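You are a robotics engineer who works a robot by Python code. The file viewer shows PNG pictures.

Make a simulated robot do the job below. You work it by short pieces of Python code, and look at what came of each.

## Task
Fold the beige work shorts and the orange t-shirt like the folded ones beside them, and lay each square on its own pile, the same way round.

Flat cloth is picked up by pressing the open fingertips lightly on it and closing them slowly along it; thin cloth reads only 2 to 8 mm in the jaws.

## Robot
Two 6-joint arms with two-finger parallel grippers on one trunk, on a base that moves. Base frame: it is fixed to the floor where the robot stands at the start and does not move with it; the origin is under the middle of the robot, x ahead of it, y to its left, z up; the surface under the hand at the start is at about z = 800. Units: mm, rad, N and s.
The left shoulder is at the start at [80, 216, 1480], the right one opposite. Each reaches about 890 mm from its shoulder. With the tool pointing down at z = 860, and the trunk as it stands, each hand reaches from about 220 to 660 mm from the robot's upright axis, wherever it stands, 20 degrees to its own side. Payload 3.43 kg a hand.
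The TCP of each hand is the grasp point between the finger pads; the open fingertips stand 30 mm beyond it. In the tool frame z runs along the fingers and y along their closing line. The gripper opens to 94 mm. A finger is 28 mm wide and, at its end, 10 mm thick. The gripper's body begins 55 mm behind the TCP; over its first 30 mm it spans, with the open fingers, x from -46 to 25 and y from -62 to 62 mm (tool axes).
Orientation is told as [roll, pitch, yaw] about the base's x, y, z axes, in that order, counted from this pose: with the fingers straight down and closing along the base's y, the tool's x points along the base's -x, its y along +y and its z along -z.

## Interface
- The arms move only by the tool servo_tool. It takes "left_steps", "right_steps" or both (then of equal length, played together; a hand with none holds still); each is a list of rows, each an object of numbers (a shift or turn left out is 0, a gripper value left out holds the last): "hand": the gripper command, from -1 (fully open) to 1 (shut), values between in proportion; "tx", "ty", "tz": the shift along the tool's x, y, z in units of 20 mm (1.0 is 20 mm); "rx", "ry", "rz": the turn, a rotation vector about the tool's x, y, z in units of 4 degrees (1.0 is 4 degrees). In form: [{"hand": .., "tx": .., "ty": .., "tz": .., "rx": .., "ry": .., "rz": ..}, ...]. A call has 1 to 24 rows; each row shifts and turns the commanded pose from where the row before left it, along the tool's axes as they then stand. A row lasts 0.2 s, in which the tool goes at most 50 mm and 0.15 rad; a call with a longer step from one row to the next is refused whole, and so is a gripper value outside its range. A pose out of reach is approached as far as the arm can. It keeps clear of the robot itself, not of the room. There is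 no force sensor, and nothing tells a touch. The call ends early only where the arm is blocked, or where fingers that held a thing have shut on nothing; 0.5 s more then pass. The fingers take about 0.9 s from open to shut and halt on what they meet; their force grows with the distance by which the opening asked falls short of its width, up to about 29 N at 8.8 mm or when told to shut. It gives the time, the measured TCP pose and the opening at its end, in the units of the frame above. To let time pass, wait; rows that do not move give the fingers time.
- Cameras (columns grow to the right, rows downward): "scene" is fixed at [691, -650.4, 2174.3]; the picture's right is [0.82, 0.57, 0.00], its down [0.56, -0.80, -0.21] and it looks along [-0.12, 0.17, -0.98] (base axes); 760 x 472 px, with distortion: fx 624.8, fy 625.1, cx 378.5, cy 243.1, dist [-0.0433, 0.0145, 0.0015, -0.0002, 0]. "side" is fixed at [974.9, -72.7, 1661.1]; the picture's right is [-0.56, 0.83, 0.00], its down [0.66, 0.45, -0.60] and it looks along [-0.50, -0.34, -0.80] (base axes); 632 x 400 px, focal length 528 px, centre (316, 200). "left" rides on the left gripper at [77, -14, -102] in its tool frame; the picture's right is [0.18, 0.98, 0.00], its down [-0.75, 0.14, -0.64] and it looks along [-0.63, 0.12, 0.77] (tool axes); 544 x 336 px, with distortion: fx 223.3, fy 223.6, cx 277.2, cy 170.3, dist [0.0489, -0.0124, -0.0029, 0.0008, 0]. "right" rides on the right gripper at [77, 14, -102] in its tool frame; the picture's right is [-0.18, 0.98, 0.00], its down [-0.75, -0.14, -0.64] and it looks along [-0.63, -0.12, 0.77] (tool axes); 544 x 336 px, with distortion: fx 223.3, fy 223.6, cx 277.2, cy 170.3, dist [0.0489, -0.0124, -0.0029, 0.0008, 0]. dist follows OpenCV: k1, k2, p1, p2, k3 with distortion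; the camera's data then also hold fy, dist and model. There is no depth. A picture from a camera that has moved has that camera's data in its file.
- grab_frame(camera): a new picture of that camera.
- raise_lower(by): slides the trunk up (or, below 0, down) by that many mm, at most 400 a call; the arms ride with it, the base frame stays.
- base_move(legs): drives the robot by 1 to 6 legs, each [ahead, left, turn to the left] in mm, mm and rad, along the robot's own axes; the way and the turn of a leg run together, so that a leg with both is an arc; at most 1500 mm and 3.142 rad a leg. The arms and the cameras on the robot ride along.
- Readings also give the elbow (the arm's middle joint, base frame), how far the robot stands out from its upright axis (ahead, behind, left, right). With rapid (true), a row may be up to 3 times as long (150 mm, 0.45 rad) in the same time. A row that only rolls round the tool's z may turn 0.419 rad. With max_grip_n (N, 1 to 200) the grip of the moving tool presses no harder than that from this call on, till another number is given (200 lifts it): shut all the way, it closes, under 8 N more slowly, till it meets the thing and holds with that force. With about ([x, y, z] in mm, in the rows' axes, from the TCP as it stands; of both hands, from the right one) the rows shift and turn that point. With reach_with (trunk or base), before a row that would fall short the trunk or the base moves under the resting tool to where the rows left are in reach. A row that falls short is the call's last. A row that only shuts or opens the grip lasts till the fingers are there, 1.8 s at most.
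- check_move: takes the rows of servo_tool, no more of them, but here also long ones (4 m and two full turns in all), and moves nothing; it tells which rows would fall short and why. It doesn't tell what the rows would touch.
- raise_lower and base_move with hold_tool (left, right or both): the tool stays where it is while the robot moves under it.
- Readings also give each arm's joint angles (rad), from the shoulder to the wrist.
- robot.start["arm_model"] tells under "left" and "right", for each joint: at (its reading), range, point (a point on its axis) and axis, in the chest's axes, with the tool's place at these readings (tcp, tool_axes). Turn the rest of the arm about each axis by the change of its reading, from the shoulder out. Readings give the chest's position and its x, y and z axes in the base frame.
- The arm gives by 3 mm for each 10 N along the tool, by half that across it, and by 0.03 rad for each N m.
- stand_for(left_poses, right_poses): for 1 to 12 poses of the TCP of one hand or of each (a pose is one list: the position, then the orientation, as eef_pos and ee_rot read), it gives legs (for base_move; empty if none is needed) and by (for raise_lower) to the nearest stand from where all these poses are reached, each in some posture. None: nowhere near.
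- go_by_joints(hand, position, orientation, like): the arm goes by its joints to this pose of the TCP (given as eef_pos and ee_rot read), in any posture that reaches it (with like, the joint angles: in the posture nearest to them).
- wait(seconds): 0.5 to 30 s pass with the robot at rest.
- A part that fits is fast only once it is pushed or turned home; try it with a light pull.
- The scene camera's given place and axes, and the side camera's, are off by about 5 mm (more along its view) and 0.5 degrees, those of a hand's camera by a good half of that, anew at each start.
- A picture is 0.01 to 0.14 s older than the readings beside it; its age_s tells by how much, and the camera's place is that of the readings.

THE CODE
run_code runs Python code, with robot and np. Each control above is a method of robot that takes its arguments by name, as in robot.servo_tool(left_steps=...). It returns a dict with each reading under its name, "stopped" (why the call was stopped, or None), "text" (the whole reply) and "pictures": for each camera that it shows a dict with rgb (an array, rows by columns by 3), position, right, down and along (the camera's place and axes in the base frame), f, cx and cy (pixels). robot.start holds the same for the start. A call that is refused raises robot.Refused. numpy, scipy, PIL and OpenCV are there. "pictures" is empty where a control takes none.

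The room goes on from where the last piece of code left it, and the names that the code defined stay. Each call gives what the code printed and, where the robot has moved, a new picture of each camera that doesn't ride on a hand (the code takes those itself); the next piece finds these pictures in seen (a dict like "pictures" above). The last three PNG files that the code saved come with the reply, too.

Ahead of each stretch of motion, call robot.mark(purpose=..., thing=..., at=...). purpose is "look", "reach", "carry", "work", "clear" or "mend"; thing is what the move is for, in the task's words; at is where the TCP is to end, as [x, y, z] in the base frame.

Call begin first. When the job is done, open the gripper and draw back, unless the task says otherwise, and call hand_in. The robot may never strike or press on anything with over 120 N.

Request:
begin()

```text
The code runs in /workdir/runs/start0.
clock: 0.0
left_eef_pos: [490.4, -24.2, 1055.0]
left_ee_rot: [-0.002, -0.002, 0.0]
left_grip_width: 93.9
left_joint angles: [-0.529, 0.389, 0.0, 1.623, 0.002, -2.009, 0.529]
left_elbow: [228.0, 129.0, 1158.0]
right_eef_pos: [443.0, -460.5, 1012.9]
right_ee_rot: [-0.002, -0.003, 0.002]
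right_grip_width: 93.9
right_joint angles: [0.593, 0.255, 0.0, 1.684, 0.0, -1.936, -0.595]
right_elbow: [185.0, -287.0, 1138.0]
trunk travel left (down, up): [-811.0, 29.0]
robot x, y, heading: [1.7, 2.7, -0.001]
stands out: [540.0, 330.0, 310.0, 520.0]
chest position: [0.3, -0.2, 1479.5]
chest axes: [[1.0, 0.0, -0.0002], [0.0, 1.0, 0.0001], [0.0002, -0.0001, 1.0]]
at 0 s; pictures: scene, side
```

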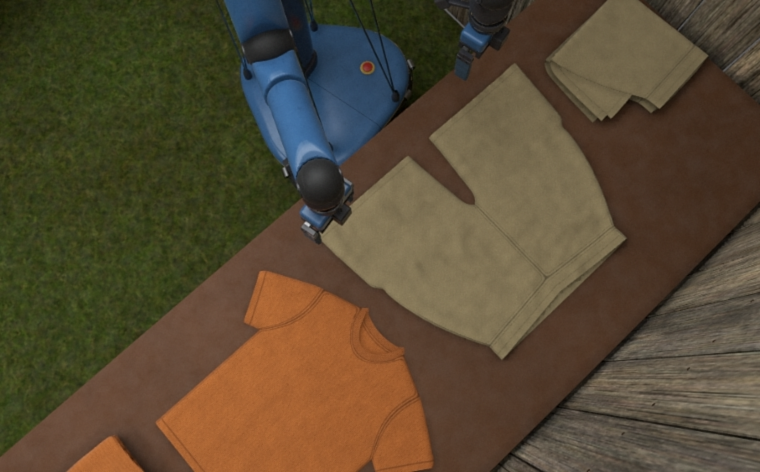

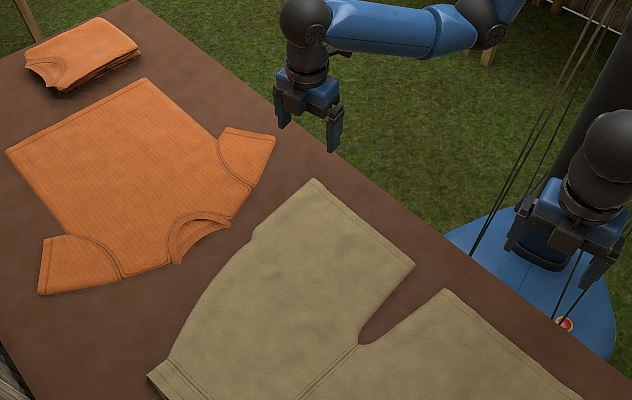

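```python
from PIL import Image
import cv2, json
print(robot.start.keys())
for k,v in robot.start.items():
    if k not in ('pictures','text'): print(k, v)
P={}
for c in ['scene','side','left','right']:
    r=robot.grab_frame(camera=c)
    P[c]=r['pictures'][c]
    print(c,{k:v for k,v in P[c].items() if k!='rgb'})
def up(a,s): return Image.fromarray(a).resize((int(a.shape[1]*s),int(a.shape[0]*s)),Image.LANCZOS)
up(P['scene']['rgb'],2).save('scene0.png')
up(P['side']['rgb'],2.4).save('side0.png')
Image.fromarray(np.vstack([np.array(up(P['left']['rgb'],2)),np.array(up(P['right']['rgb'],2))])).save('hands0.png')
```

```text
dict_keys(['stopped', 'text', 'clock', 'left_eef_pos', 'left_ee_rot', 'left_grip_width', 'left_joint angles', 'left_elbow', 'right_eef_pos', 'right_ee_rot', 'right_grip_width', 'right_joint angles', 'right_elbow', 'trunk travel left (down, up)', 'robot x, y, heading', 'stands out', 'chest position', 'chest axes', 'pictures', 'arm_model'])
stopped None
clock 0.0
left_eef_pos [490.4, -24.2, 1055.0]
left_ee_rot [-0.002, -0.002, 0.0]
left_grip_width 93.9
left_joint angles [-0.529, 0.389, 0.0, 1.623, 0.002, -2.009, 0.529]
left_elbow [228.0, 129.0, 1158.0]
right_eef_pos [443.0, -460.5, 1012.9]
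right_ee_rot [-0.002, -0.003, 0.002]
right_grip_width 93.9
right_joint angles [0.593, 0.255, 0.0, 1.684, 0.0, -1.936, -0.595]
right_elbow [185.0, -287.0, 1138.0]
trunk travel left (down, up) [-811.0, 29.0]
robot x, y, heading [1.7, 2.7, -0.001]
stands out [540.0, 330.0, 310.0, 520.0]
chest position [0.3, -0.2, 1479.5]
chest axes [[1.0, 0.0, -0.0002], [0.0, 1.0, 0.0001], [0.0002, -0.0001, 1.0]]
arm_model {'left': {'at': [-0.52849, 0.38851, 0.0, 1.62281, 0.00087, -2.00887, 0.52883], 'range': [[-1.8675, 1.8675], [-1.15192, 2.16421], [0.0, 0.0], [0.03491, 2.56563], [-2.86234, 2.86234], [-2.00713, 2.00713], [-3.00197, 3.00197]], 'point': [[79.7, 215.8, 102.1], [79.7, 215.8, 0.2], [115.3, 195.0, -100.4], [227.9, 129.2, -321.2], [320.9, 74.9, -311.3], [489.6, -23.6, -219.1], [489.7, -23.7, -289.1]], 'axis': [[-0.0002, 0.0001, 1.0], [-0.5043, -0.8636, 0.0], [0.0, 0.0, 0.0], [-0.5043, -0.8636, 0.0], [-0.781, 0.4561, -0.4267], [-0.5046, -0.8634, 0.0008], [-0.0019, 0.002, 1.0]], 'slides': [False, False, False, False, False, False, False], 'tcp': [489.9, -24.0, -424.1], 'tool_axes': [[-1.0, 0.0001, -0.0019], [0.0001, 1.0, -0.002], [0.0019, -0.002, -1.0]]}, 'right': {'at': [0.59394, 0.25482, 0.0, 1.68459, 0.00087, -1.93522, -0.59498], 'range': [[-1.8675, 1.8675], [-1.15192, 2.16421], [0.0, 0.0], [0.03491, 2.56563], [-2.86234, 2.86234], [-2.00713, 2.00713], [-3.00197, 3.00197]], 'point': [[79.7, -215.5, 102.1], [79.7, -215.5, 0.2], [102.4, -230.8, -105.0], [185.1, -286.7, -341.1], [274.8, -347.2, -339.0], [441.7, -459.9, -261.2], [442.0, -460.1, -331.2]], 'axis': [[0.0002, -0.0001, -1.0], [-0.5597, -0.8287, 0.0], [0.0, 0.0, 0.0], [-0.5597, -0.8287, 0.0], [0.773, -0.5221, 0.3606], [-0.5594, -0.8289, -0.0008], [0.0042, -0.0018, -1.0]], 'slides': [False, False, False, False, False, False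, False], 'tcp': [442.5, -460.3, -466.2], 'tool_axes': [[-1.0, -0.0012, -0.0042], [-0.0012, 1.0, -0.0018], [0.0042, -0.0018, -1.0]]}}
scene {'position': array([ 691. , -650.4, 2174.3]), 'right': array([0.8211, 0.5708, 0.    ]), 'down': array([ 0.5582, -0.8029, -0.2092]), 'along': array([-0.1194,  0.1718, -0.9779]), 'f': 624.8, 'cx': 378.5, 'cy': 243.1, 'fy': 625.1, 'dist': array([-0.0433,  0.0145,  0.0015, -0.0002,  0.    ]), 'model': 'radial', 'age_s': 0.107}
side {'position': array([ 974.9,  -72.7, 1661.1]), 'right': array([-0.5637,  0.826 ,  0.    ]), 'down': array([ 0.6611,  0.4512, -0.5994]), 'along': array([-0.4951, -0.3379, -0.8004]), 'f': 527.8, 'cx': 316.0, 'cy': 200.0, 'age_s': 0.081}
left {'position': array([ 413.3,  -38.7, 1156.3]), 'right': array([-0.185 ,  0.9827, -0.0018]), 'down': array([0.7529, 0.143 , 0.6425]), 'along': array([ 0.6316,  0.1175, -0.7664]), 'f': 223.3, 'cx': 277.2, 'cy': 170.3, 'fy': 223.6, 'dist': array([ 0.0489, -0.0124, -0.0029,  0.0008,  0.    ]), 'model': 'radial', 'age_s': 0.088}
right {'position': array([ 364.3, -445.6, 1115.4]), 'right': array([ 1.818e-01,  9.833e-01, -7.000e-04]), 'down': array([ 0.7518, -0.1386,  0.6446]), 'along': array([ 0.6338, -0.1177, -0.7645]), 'f': 223.3, 'cx': 277.2, 'cy': 170.3, 'fy': 223.6, 'dist': array([ 0.0489, -0.0124, -0.0029,  0.0008,  0.    ]), 'model': 'radial', 'age_s': 0.093}
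at 0 s; pictures: scene0.png, side0.png, hands0.png
```

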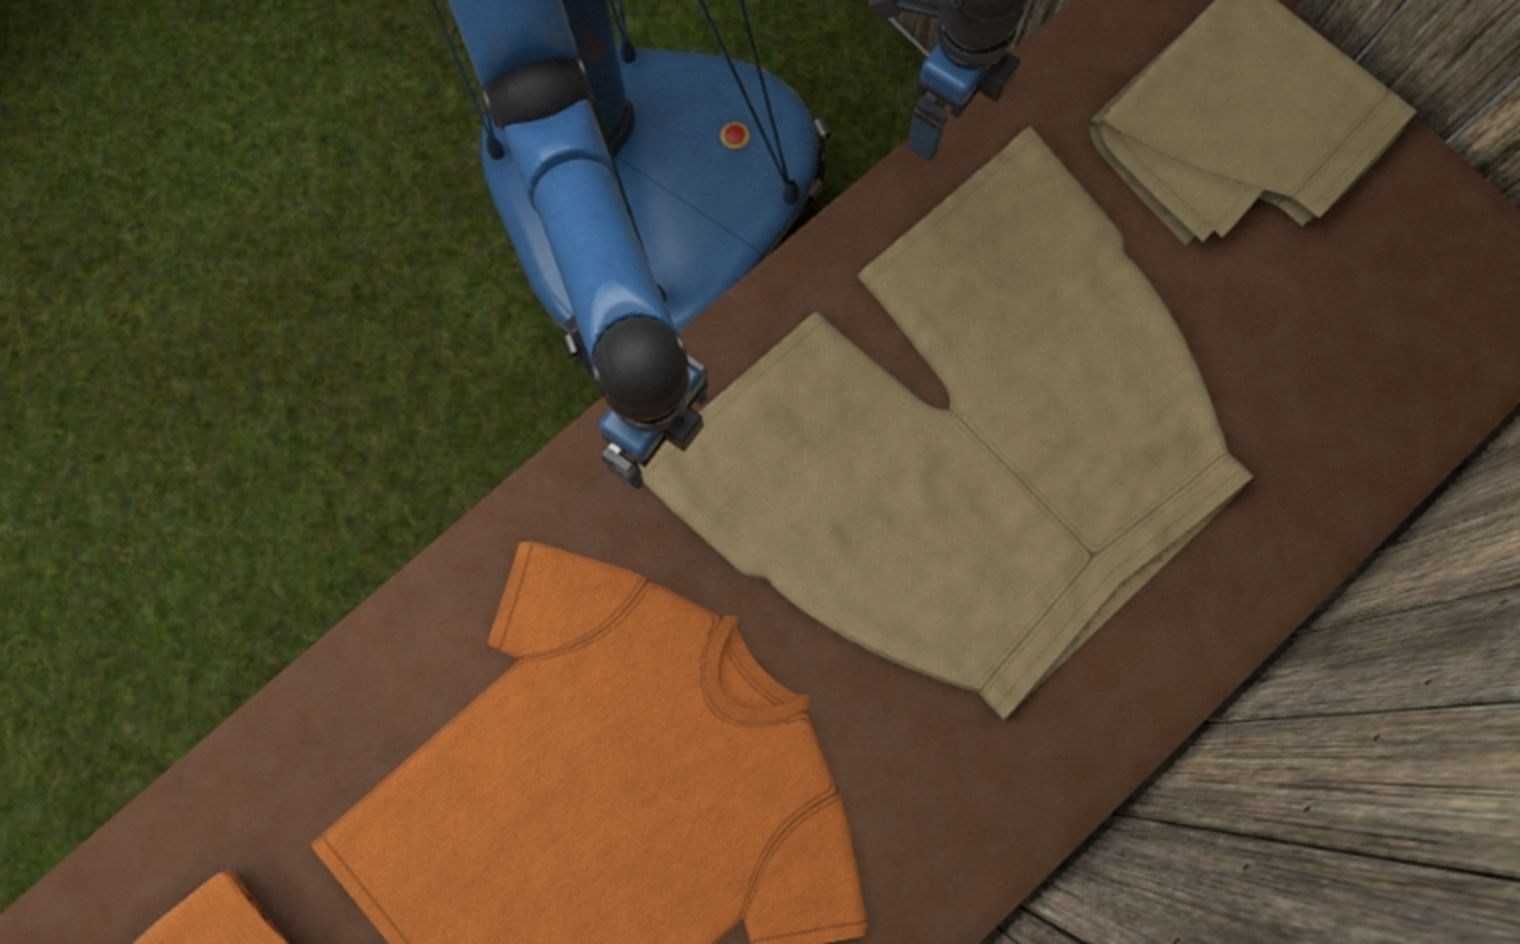

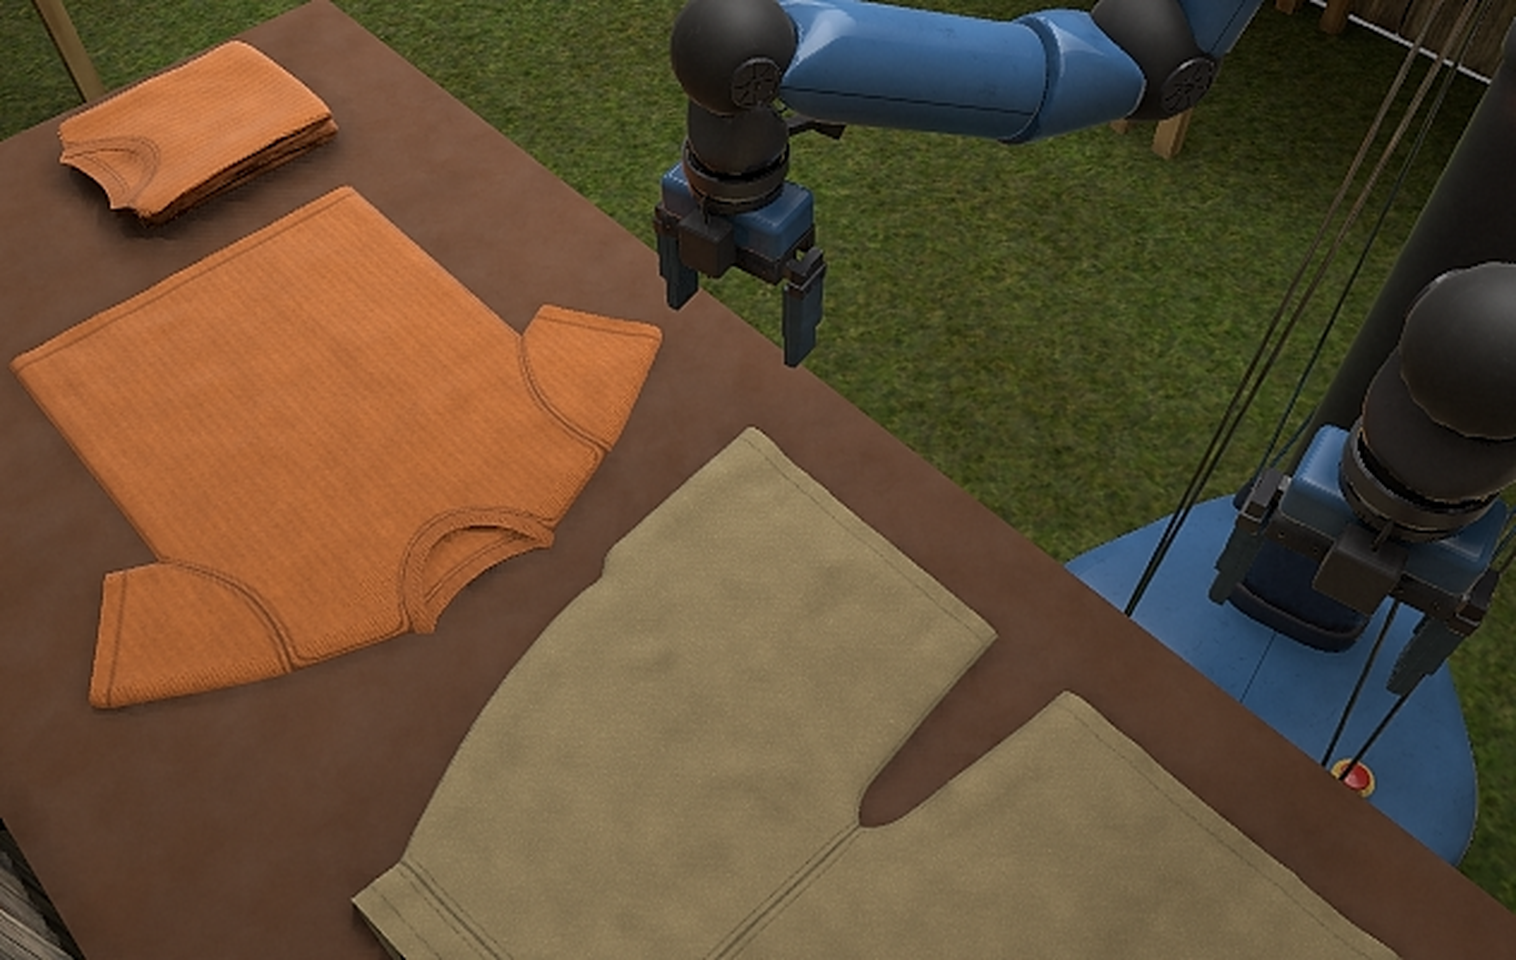

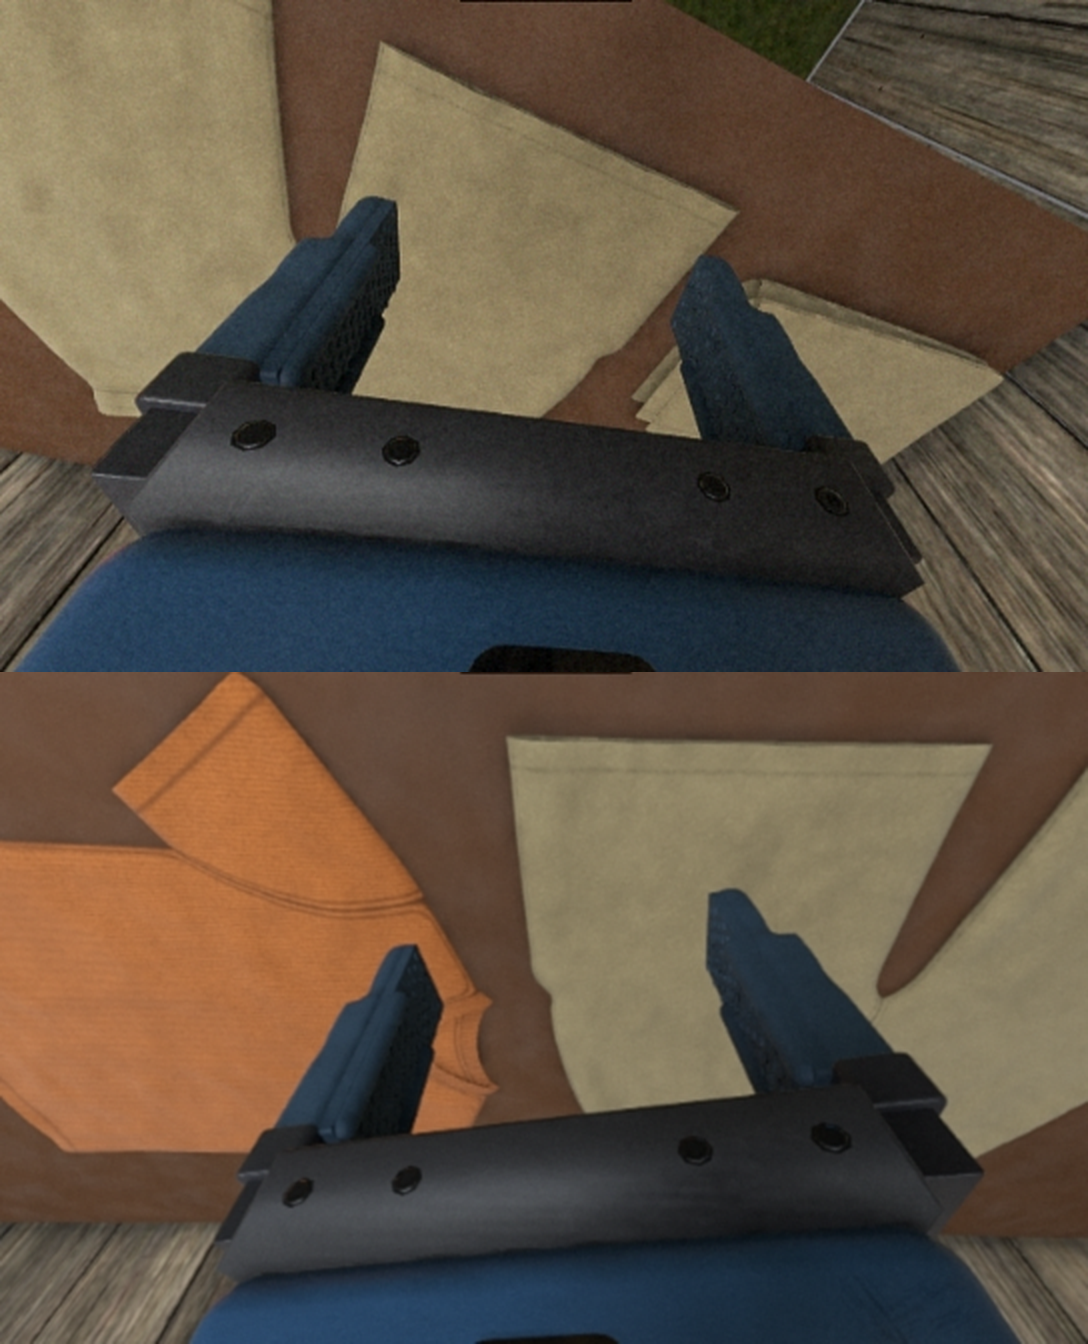

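```python
from PIL import ImageDraw
def proj(p,X):
    X=np.asarray(X,float); d=X-p['position']
    x=d@p['right']; y=d@p['down']; z=d@p['along']
    z=np.where(z<1,np.nan,z)
    x=x/z;y=y/z
    if 'dist' in p:
        k1,k2,p1,p2,k3=p['dist']; r2=x*x+y*y
        rad=1+k1*r2+k2*r2**2+k3*r2**3
        xd=x*rad+2*p1*x*y+p2*(r2+2*x*x); yd=y*rad+p1*(r2+2*y*y)+2*p2*x*y
        xd=np.where(r2>3.2,np.nan,xd)
        x,y=xd,yd
    return np.stack([p['f']*x+p['cx'],p.get('fy',p['f'])*y+p['cy']],-1)
def ray(p,u,v):
    K=np.array([[p['f'],0,p['cx']],[0,p.get('fy',p['f']),p['cy']],[0,0,1]])
    xy=cv2.undistortPoints(np.array([[[u,v]]],float),K,np.array(p.get('dist',np.zeros(5)),float))[0,0]
    d=xy[0]*p['right']+xy[1]*p['down']+p['along']
    return d/np.linalg.norm(d)
def bp(p,u,v,z=800):
    d=ray(p,u,v); return p['position']+d*(z-p['position'][2])/d[2]
def tri(obs):
    A=np.zeros((3,3));b=np.zeros(3)
    for p,u,v in obs:
        d=ray(p,u,v);M=np.eye(3)-np.outer(d,d);A+=M;b+=M@p['position']
    X=np.linalg.solve(A,b)
    return X,[np.round(proj(p,X)-[u,v],1) for p,u,v in obs]
def ortho(p,xr,yr,z=800,s=1.0,grid=100,marks=None):
    # picture: up = +x, left = +y
    xs=np.arange(xr[1],xr[0],-1/s); ys=np.arange(yr[1],yr[0],-1/s)
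    Y,X=np.meshgrid(ys,xs)
    uv=proj(p,np.stack([X,Y,np.full_like(X,z)],-1)); uv=np.nan_to_num(uv,nan=-100).astype(np.float32)
    im=cv2.remap(p['rgb'],uv[...,0],uv[...,1],cv2.INTER_CUBIC)
    I=Image.fromarray(im); D=ImageDraw.Draw(I,'RGBA')
    if grid:
        for x in range(int(np.ceil(xr[0]/grid))*grid,int(xr[1])+1,grid):
            D.line([(0,(xr[1]-x)*s),(I.width,(xr[1]-x)*s)],fill=(255,255,255,60)); D.text((2,(xr[1]-x)*s),str(x),fill=(255,255,0,255))
        for y in range(int(np.ceil(yr[0]/grid))*grid,int(yr[1])+1,grid):
            D.line([((yr[1]-y)*s,0),((yr[1]-y)*s,I.height)],fill=(255,255,255,60)); D.text(((yr[1]-y)*s+2,2),str(y),fill=(255,255,0,255))
    if marks is not None:
        for m in marks:
            u=(yr[1]-m[1])*s; v=(xr[1]-m[0])*s
            D.ellipse([u-3,v-3,u+3,v+3],outline=(0,255,255,255))
    return I
ortho(P['scene'],(200,1200),(-1600,500),s=0.9).save('o1.png')
ortho(P['side'],(200,1200),(-1700,400),s=0.9).save('o2.png')
```

```text
at 0 s; pictures: o1.png, o2.png
```

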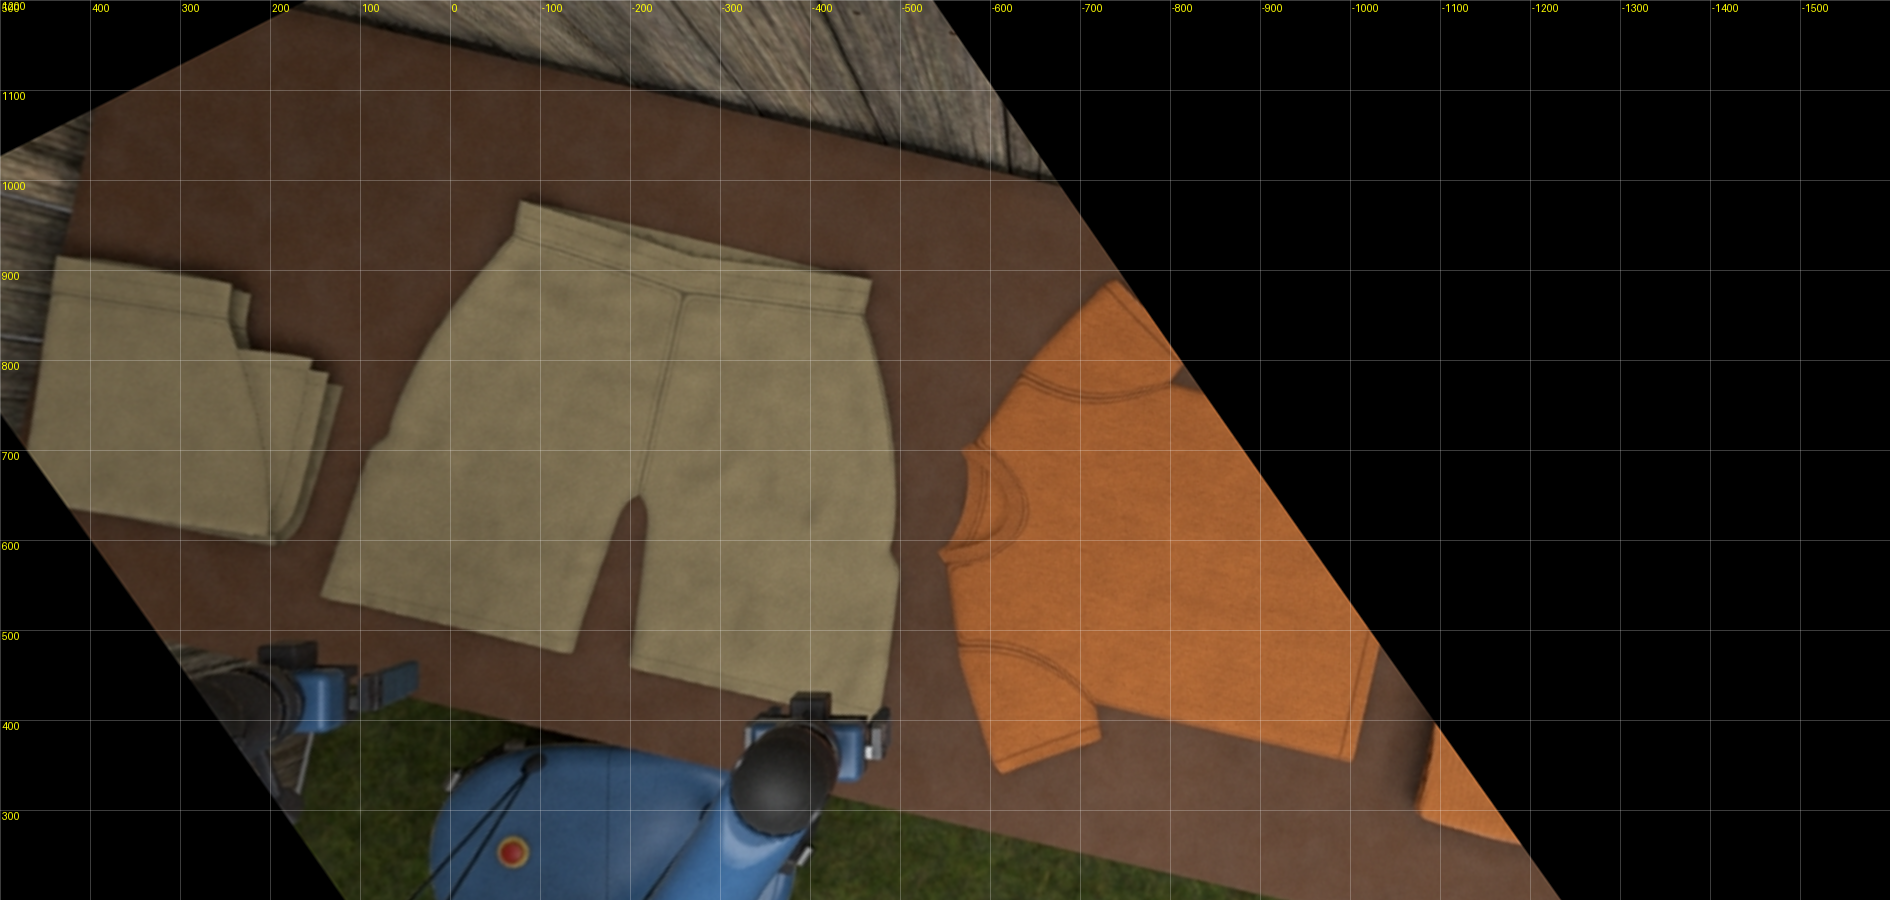

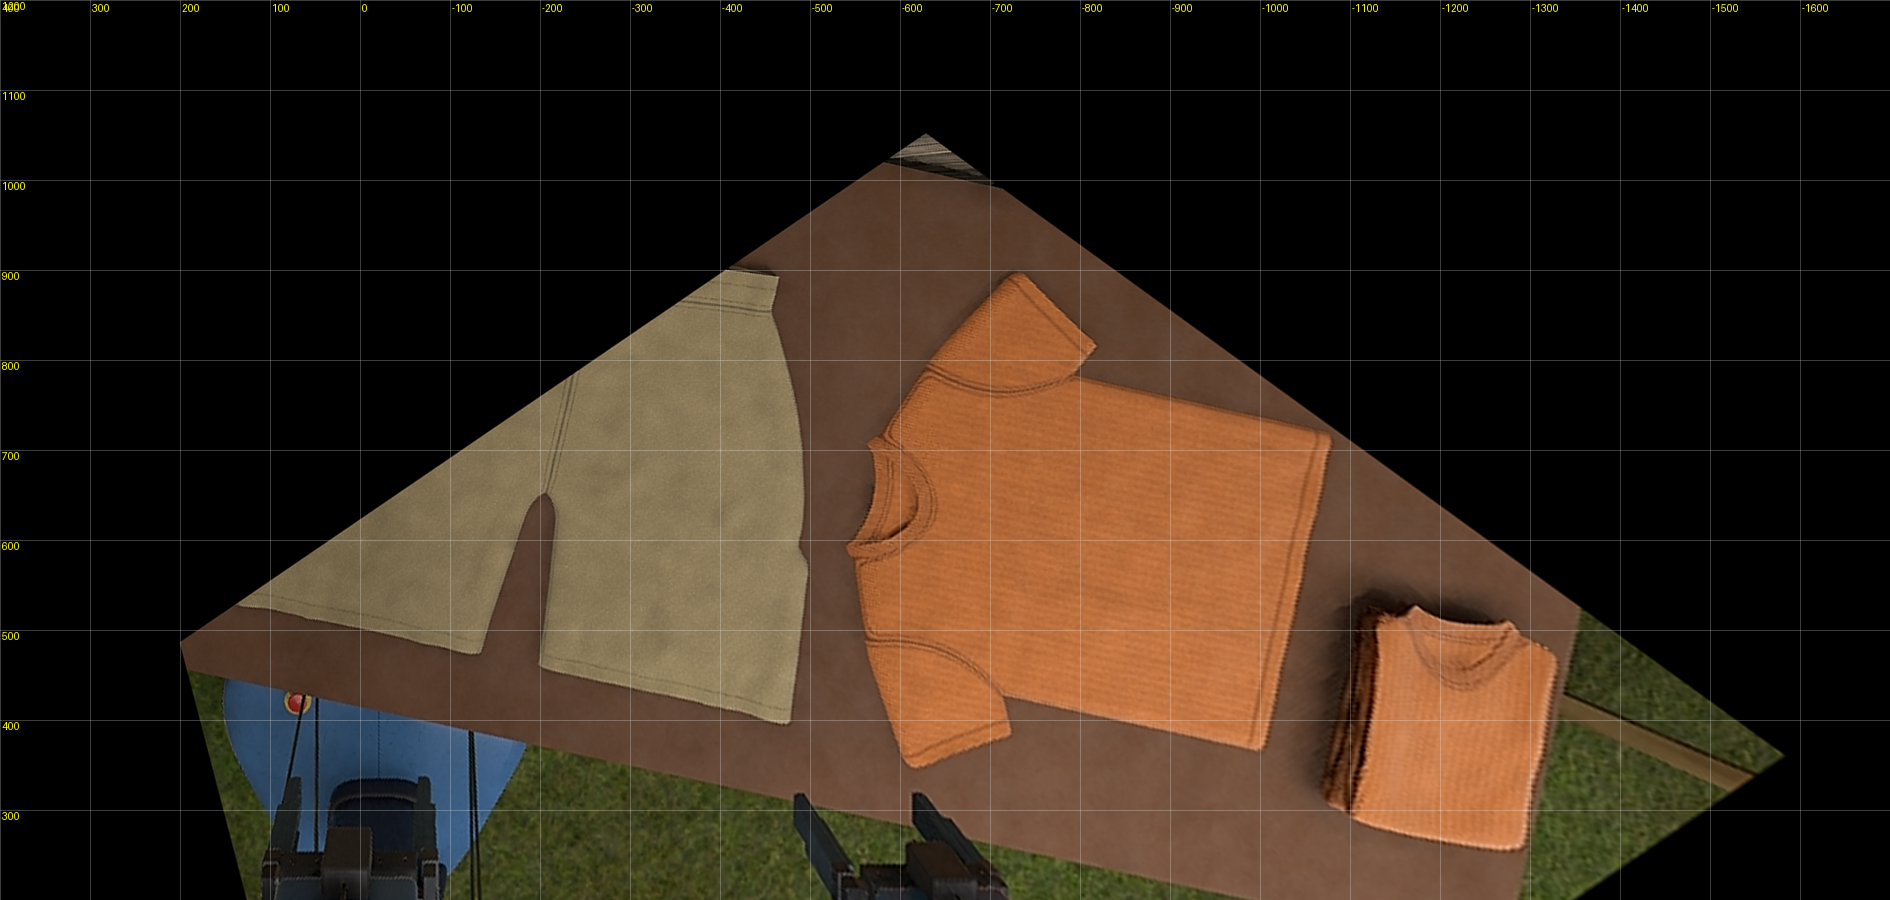

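```python
def crop(p,box,s):
    return Image.fromarray(p['rgb']).crop(box).resize((int((box[2]-box[0])*s),int((box[3]-box[1])*s)),Image.BICUBIC)
# average several frames to lower noise
def avg(c,n=8):
    ps=[robot.grab_frame(camera=c)['pictures'][c] for i in range(n)]
    p=dict(ps[-1]); p['rgb']=np.mean([q['rgb'].astype(float) for q in ps],0).round().astype(np.uint8); return p
A0={c:avg(c) for c in ['scene','side','left','right']}
def gam(I,g=0.75): return Image.fromarray((255*(np.array(I)/255.)**g).astype(np.uint8))
gam(crop(A0['scene'],(530,0,720,135),7)).save('a.png')
gam(crop(A0['side'],(10,5,160,110),9)).save('b.png')
gam(crop(A0['left'],(300,125,520,245),6)).save('c.png')
```

```text
at 0 s; pictures: a.png, b.png, c.png
```

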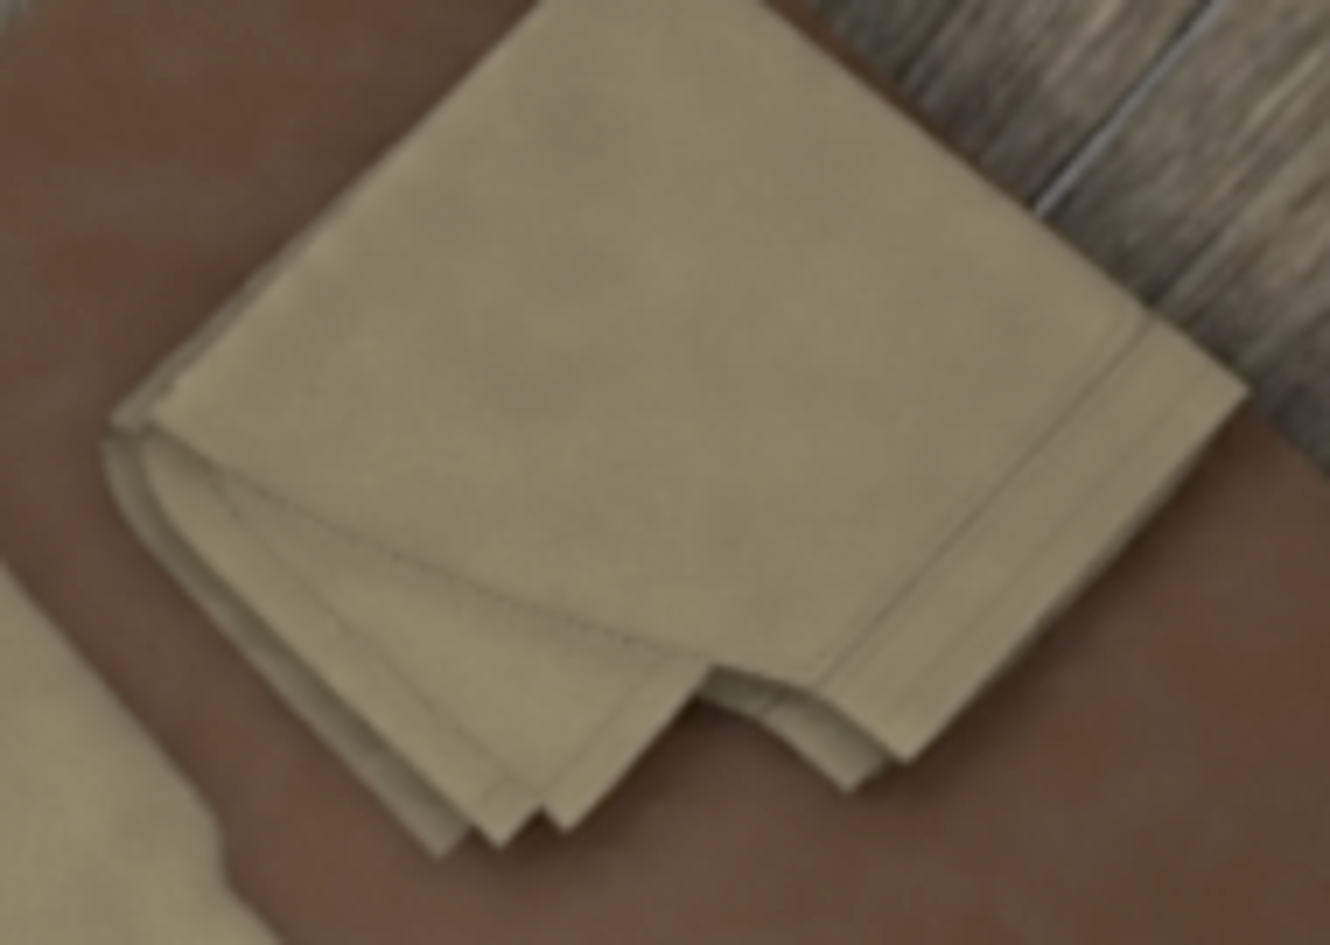

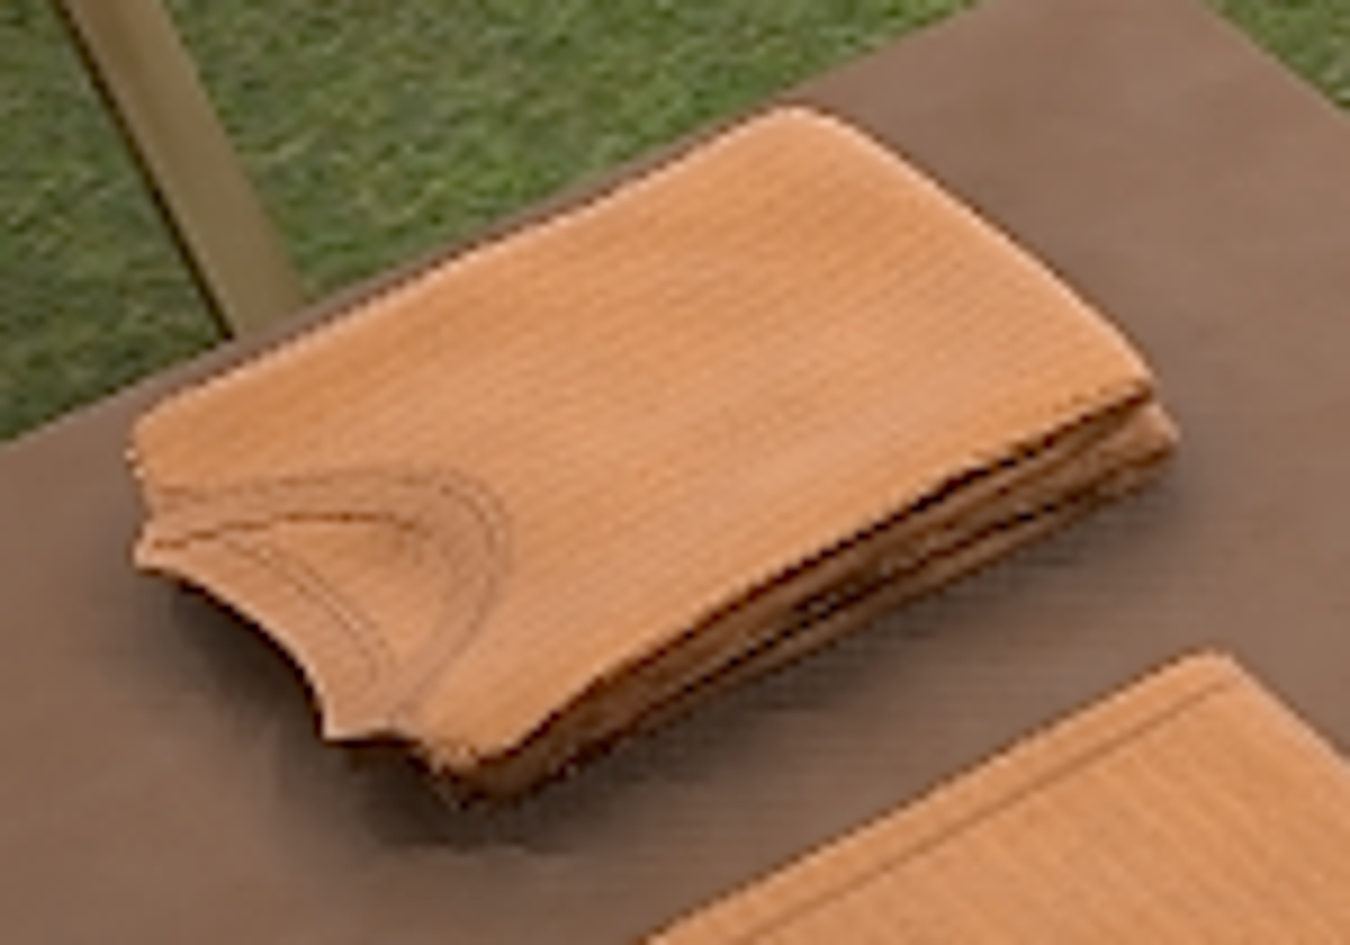

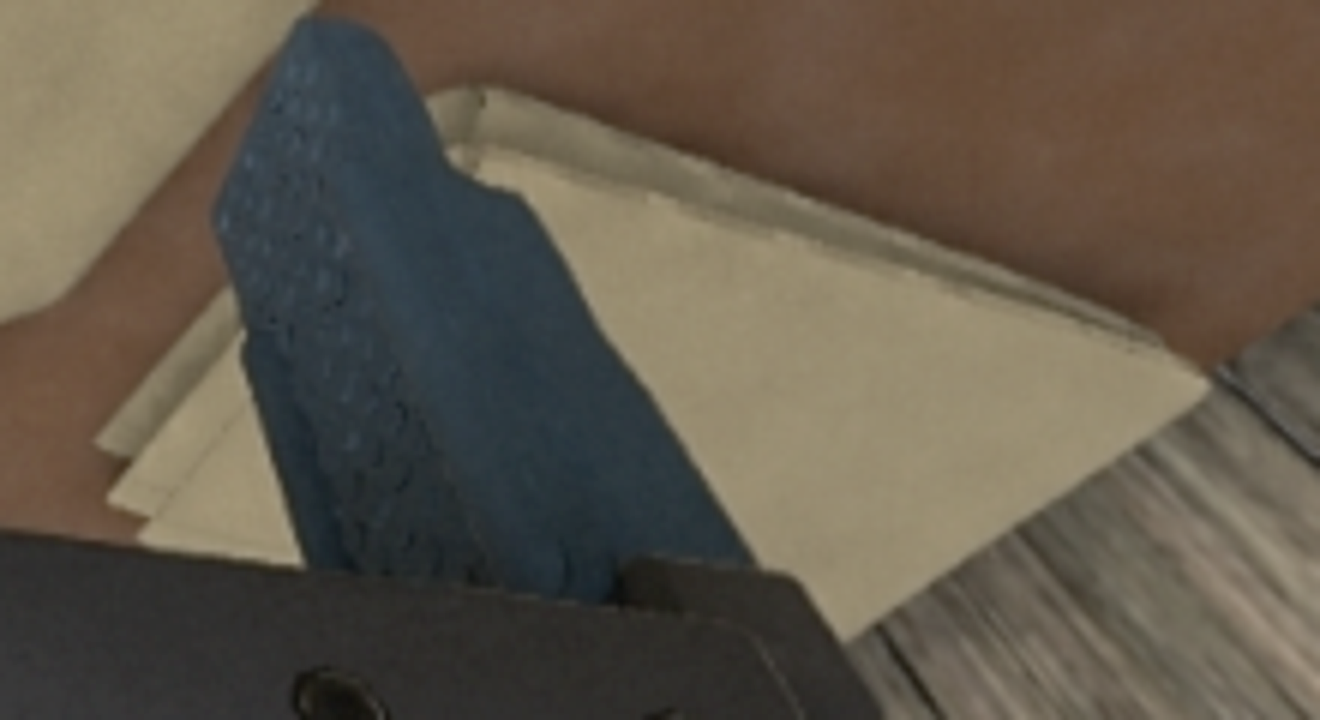

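```python
def cropg(p,box,s,step=10,g=0.75):
    I=gam(crop(p,box,s),g); D=ImageDraw.Draw(I,'RGBA')
    for x in range((box[0]//step+1)*step,box[2],step):
        X=(x-box[0]+0.5)*s; D.line([(X,0),(X,I.height)],fill=(255,255,255,45)); D.text((X+1,0),str(x),fill=(255,255,0,255))
    for y in range((box[1]//step+1)*step,box[3],step):
        Y=(y-box[1]+0.5)*s; D.line([(0,Y),(I.width,Y)],fill=(255,255,255,45)); D.text((0,Y),str(y),fill=(255,255,0,255))
    return I
cropg(A0['scene'],(200,0,530,200),4.5,20,0.6).save('a.png')
cropg(A0['side'],(400,0,632,380),3.5,20,0.6).save('b.png')
S=A0['scene'];Sd=A0['side'];L=A0['left'];R=A0['right']
def c2(x,y,s): return ((x+.5)/s-.5,(y+.5)/s-.5)
pts={'Lleg_in':[(S,*c2(859,275,2)),(Sd,*c2(1067,690,2.4)),(L,*c2(381,41,2))],
'Lleg_out':[(S,*c2(1031,126,2)),(L,*c2(739,212,2))],
'Rleg_in':[(S,*c2(817,312,2)),(Sd,*c2(997,634,2.4)),(R,*c2(993,744-672,2))],
'Rleg_out':[(Sd,*c2(752,426,2.4)),(R,*c2(507,737-672,2))],
'crotch':[(S,*c2(948,408,2)),(Sd,*c2(862,824,2.4)),(R,*c2(882,997-672,2))],
'Rwaist':[(S,*c2(1004,718,2)),(Sd,*c2(352,901,2.4))],
'slv':[(S,*c2(488,644,2)),(Sd,*c2(543,305,2.4)),(R,*c2(113,791-672,2))],
'hemN':[(S,*c2(312,846,2)),(Sd,*c2(346,185,2.4))]}
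for k,o in pts.items():
    X,e=tri(o); print(k,X.round(1),e,[bp(p,u,v,803)[:2].round(0) for p,u,v in o])
```

```text
Lleg_in [ 476.9 -136.5  807.7] [array([-0.2, -0. ]), array([-1.8, -2. ]), array([4. , 2.3])] [array([ 477., -134.]), array([ 476., -132.]), array([ 476., -143.])]
Lleg_out [540.5 139.6 805.4] [array([-0.6,  0.7]), array([1.1, 0.6])] [array([540., 143.]), array([541., 139.])]
Rleg_in [ 464.3 -200.6  803.8] [array([0.8, 0.5]), array([-1.2, -0.1]), array([ 3.4, -3.2])] [array([ 462., -200.]), array([ 463., -199.]), array([ 467., -202.])]
Rleg_out [ 404.3 -476.6  809.6] [array([-2.8, -0.7]), array([ 4.1, -3.5])] [array([ 398., -474.]), array([ 408., -483.])]
crotch [ 652.7 -209.3  803.7] [array([1.5, 0.3]), array([-2.2, -1.4]), array([ 2.2, -2.1])] [array([ 649., -210.]), array([ 653., -205.]), array([ 658., -211.])]
Rwaist [ 891.4 -466.3  792.8] [array([0.4, 0.5]), array([ 0.8, -0.5])] [array([ 889., -467.]), array([ 894., -462.])]
slv [ 389.7 -720.5  812.2] [array([2.6, 1. ]), array([-1.1, -2.5]), array([ 0.9, -4.5])] [array([ 382., -722.]), array([ 388., -720.]), array([ 395., -734.])]
hemN [  359.5 -1005.4   794.8] [array([1. , 2.1]), array([ 1.9, -0.7])] [array([  357., -1001.]), array([ 370., -999.])]
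at 0 s; pictures: a.png, b.png
```

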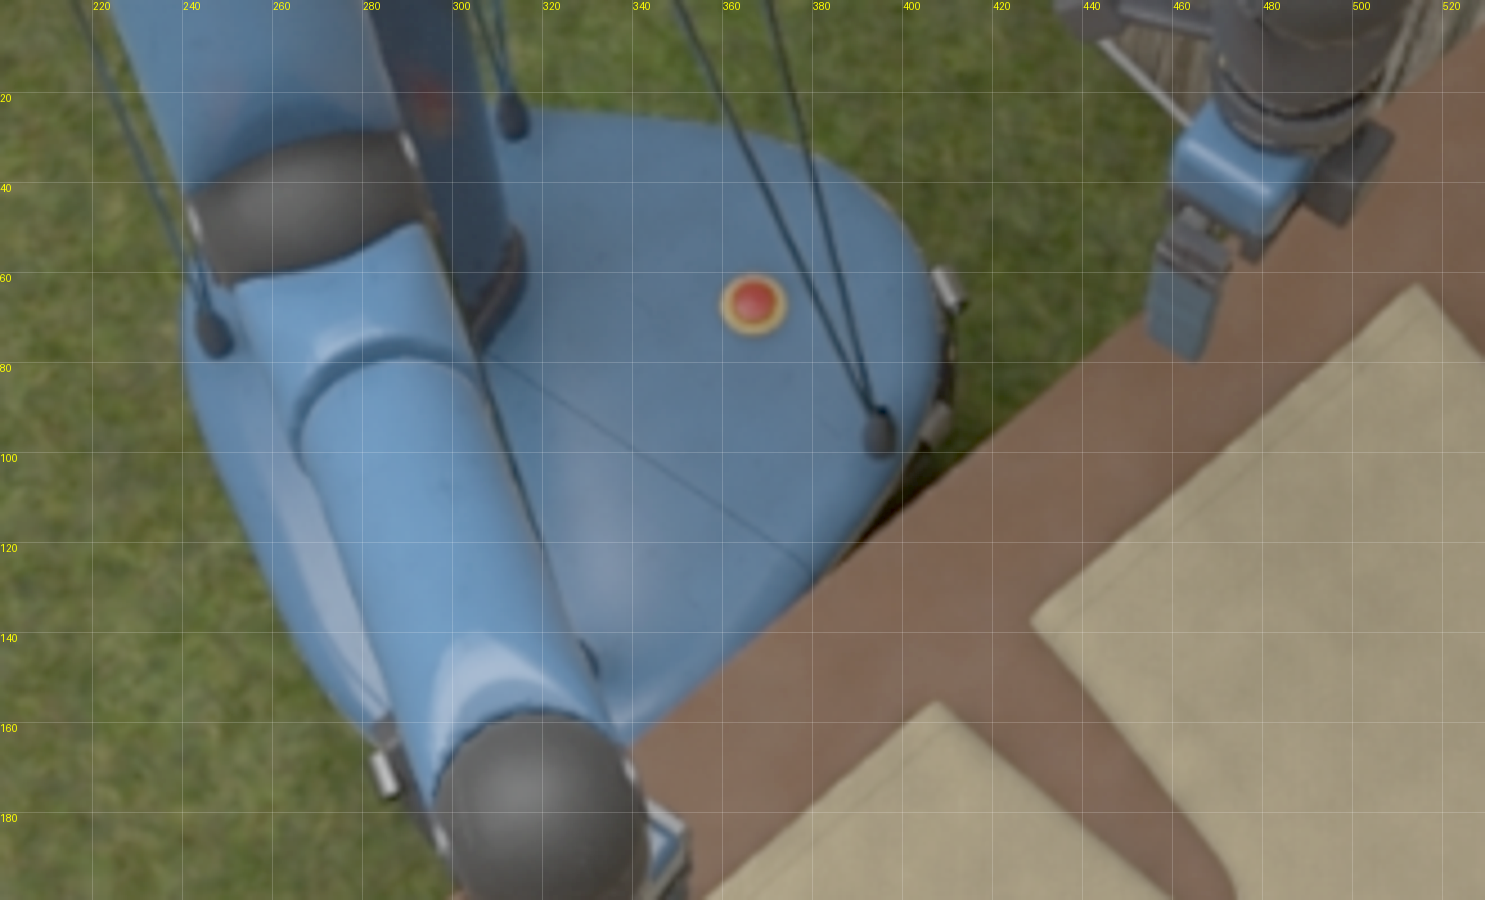

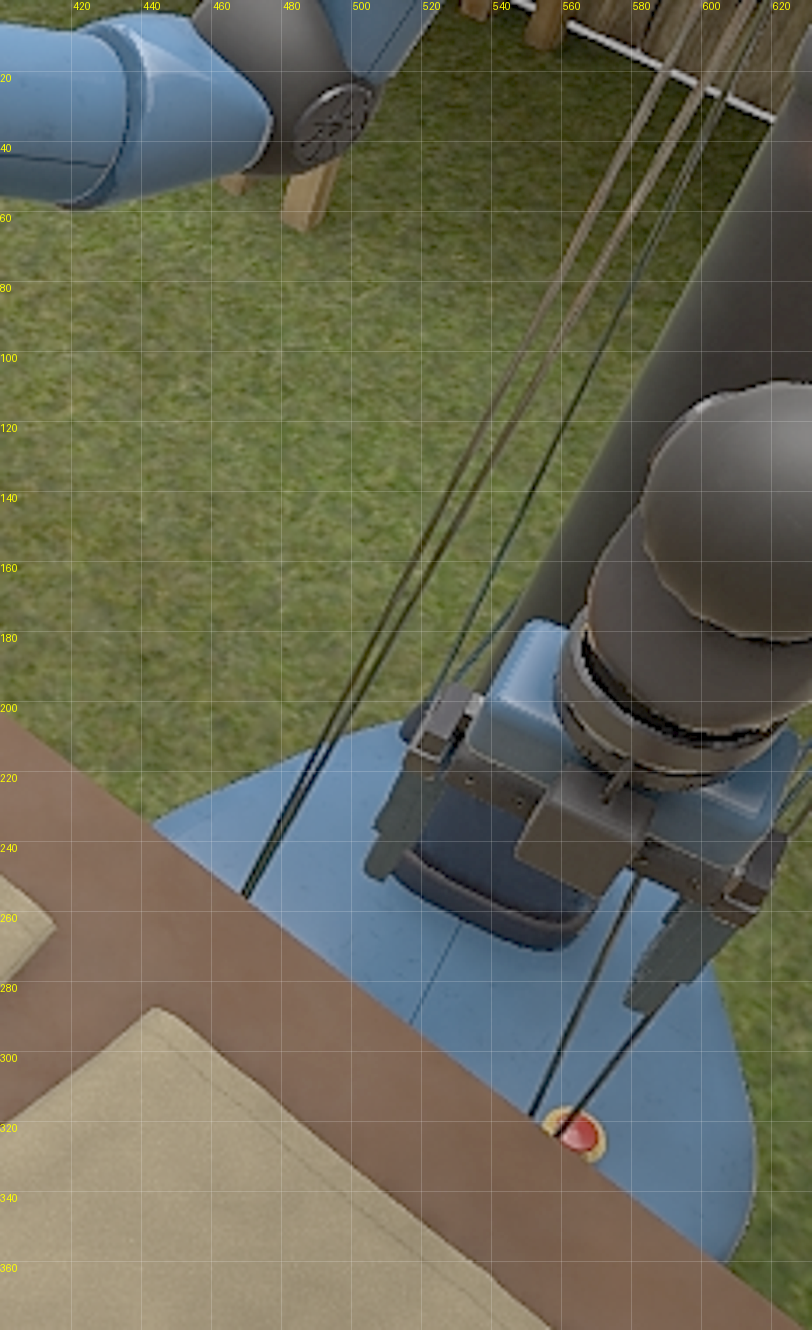

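```python
import time
X,e=tri([(S,366.8,67),(Sd,564.5,323.5)]); print('estop',X.round(),e)
zb=X[2]-10
for nm,uv in {'FL foot':(394.5,97),'FR foot':(330,147),'BL':(313.5,25),'BR':(247,74),'nose':(381,127),'wheelL':(411,70),'wheelL2':(406,96),'wheelR':(285,172),'col':(305,78)}.items():
    print(nm,bp(S,*uv,zb).round())
def plane(p,a,b):
    n=np.cross(ray(p,*a),ray(p,*b)); return n/np.linalg.norm(n), p['position']
def line_at(p1,p2,z):
    A=np.array([p1[0],p2[0],[0,0,1]]); b=[p1[0]@p1[1],p2[0]@p2[1],z]; return np.linalg.solve(A,b)
for a,b in [(((393,90),(350,0)),((551,318),(581,252))),(((393,90),(370,0)),((558,324),(584,290)))]:
    print([line_at(plane(S,*a),plane(Sd,*b),z).round() for z in (250,500,800,1000)])
# table edges
e1=[bp(S,*c2(x,y,2),802) for x,y in [(0,914),(600,400),(700,315),(1075,0)]]
print(np.round(e1))
e2=[bp(Sd,*c2(x,y,2.4),802) for x,y in [(330,0),(1065,568),(1516,915)]]
print(np.round(e2))
for e in (e1,e2):
    e=np.array(e); k=np.polyfit(e[:,1],e[:,0],1); print(np.degrees(np.arctan(k[0])),k)
# left fence foot
print([bp(L,*c2(x,y,2),0).round() for x,y in [(862,2),(808,78)]])
print([bp(L,*c2(x,y,2),802).round() for x,y in [(670,0),(1087,230),(1087,320),(1003,372)]])
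print([bp(Sd,*uv,0).round() for uv in [(546,0),(620,34),(485,64),(555,12)]])
print(bp(Sd,*c2(100,100,2.4),0).round(),bp(Sd,*c2(40,0,2.4),0).round())
```

```text
estop [ 83. 156. 272.] [array([-0. , -0.9]), array([-1.1,  0.3])]
FL foot [219. 121. 262.]
FR foot [ 147. -143.  262.]
BL [-158.  183.  262.]
BR [-233.  -91.  262.]
nose [243.   9. 262.]
wheelL [209. 233. 262.]
wheelL2 [248. 146. 262.]
wheelR [  77. -294.  262.]
col [-65.   8. 262.]
[array([230., 124., 250.]), array([182.,  90., 500.]), array([124.,  50., 800.]), array([  86.,   23., 1000.])]
[array([224., 120., 250.]), array([175., 120., 500.]), array([116., 120., 800.]), array([  77.,  119., 1000.])]
[[  127. -1249.   802.]
 [  318.  -429.   802.]
 [  353.  -280.   802.]
 [  494.   322.   802.]]
[[  143. -1256.   802.]
 [  377.  -182.   802.]
 [  458.   192.   802.]]
13.166116090589433 [2.33924049e-01 4.18698296e+02]
12.292711049532109 [2.17902000e-01 4.16391583e+02]
[array([379., 582.,   0.]), array([517., 549.,   0.])]
[array([422.,  35., 802.]), array([508., 425., 802.]), array([587., 510., 802.]), array([660., 489., 802.])]
[array([-1897.,  -504.,     0.]), array([-1815.,   -84.,     0.]), array([-1200.,  -560.,     0.]), array([-1815.,  -425.,     0.])]
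[  -98. -2492.     0.] [ -260. -2908.     0.]
at 0 s; pictures: none, as the robot has not moved
```

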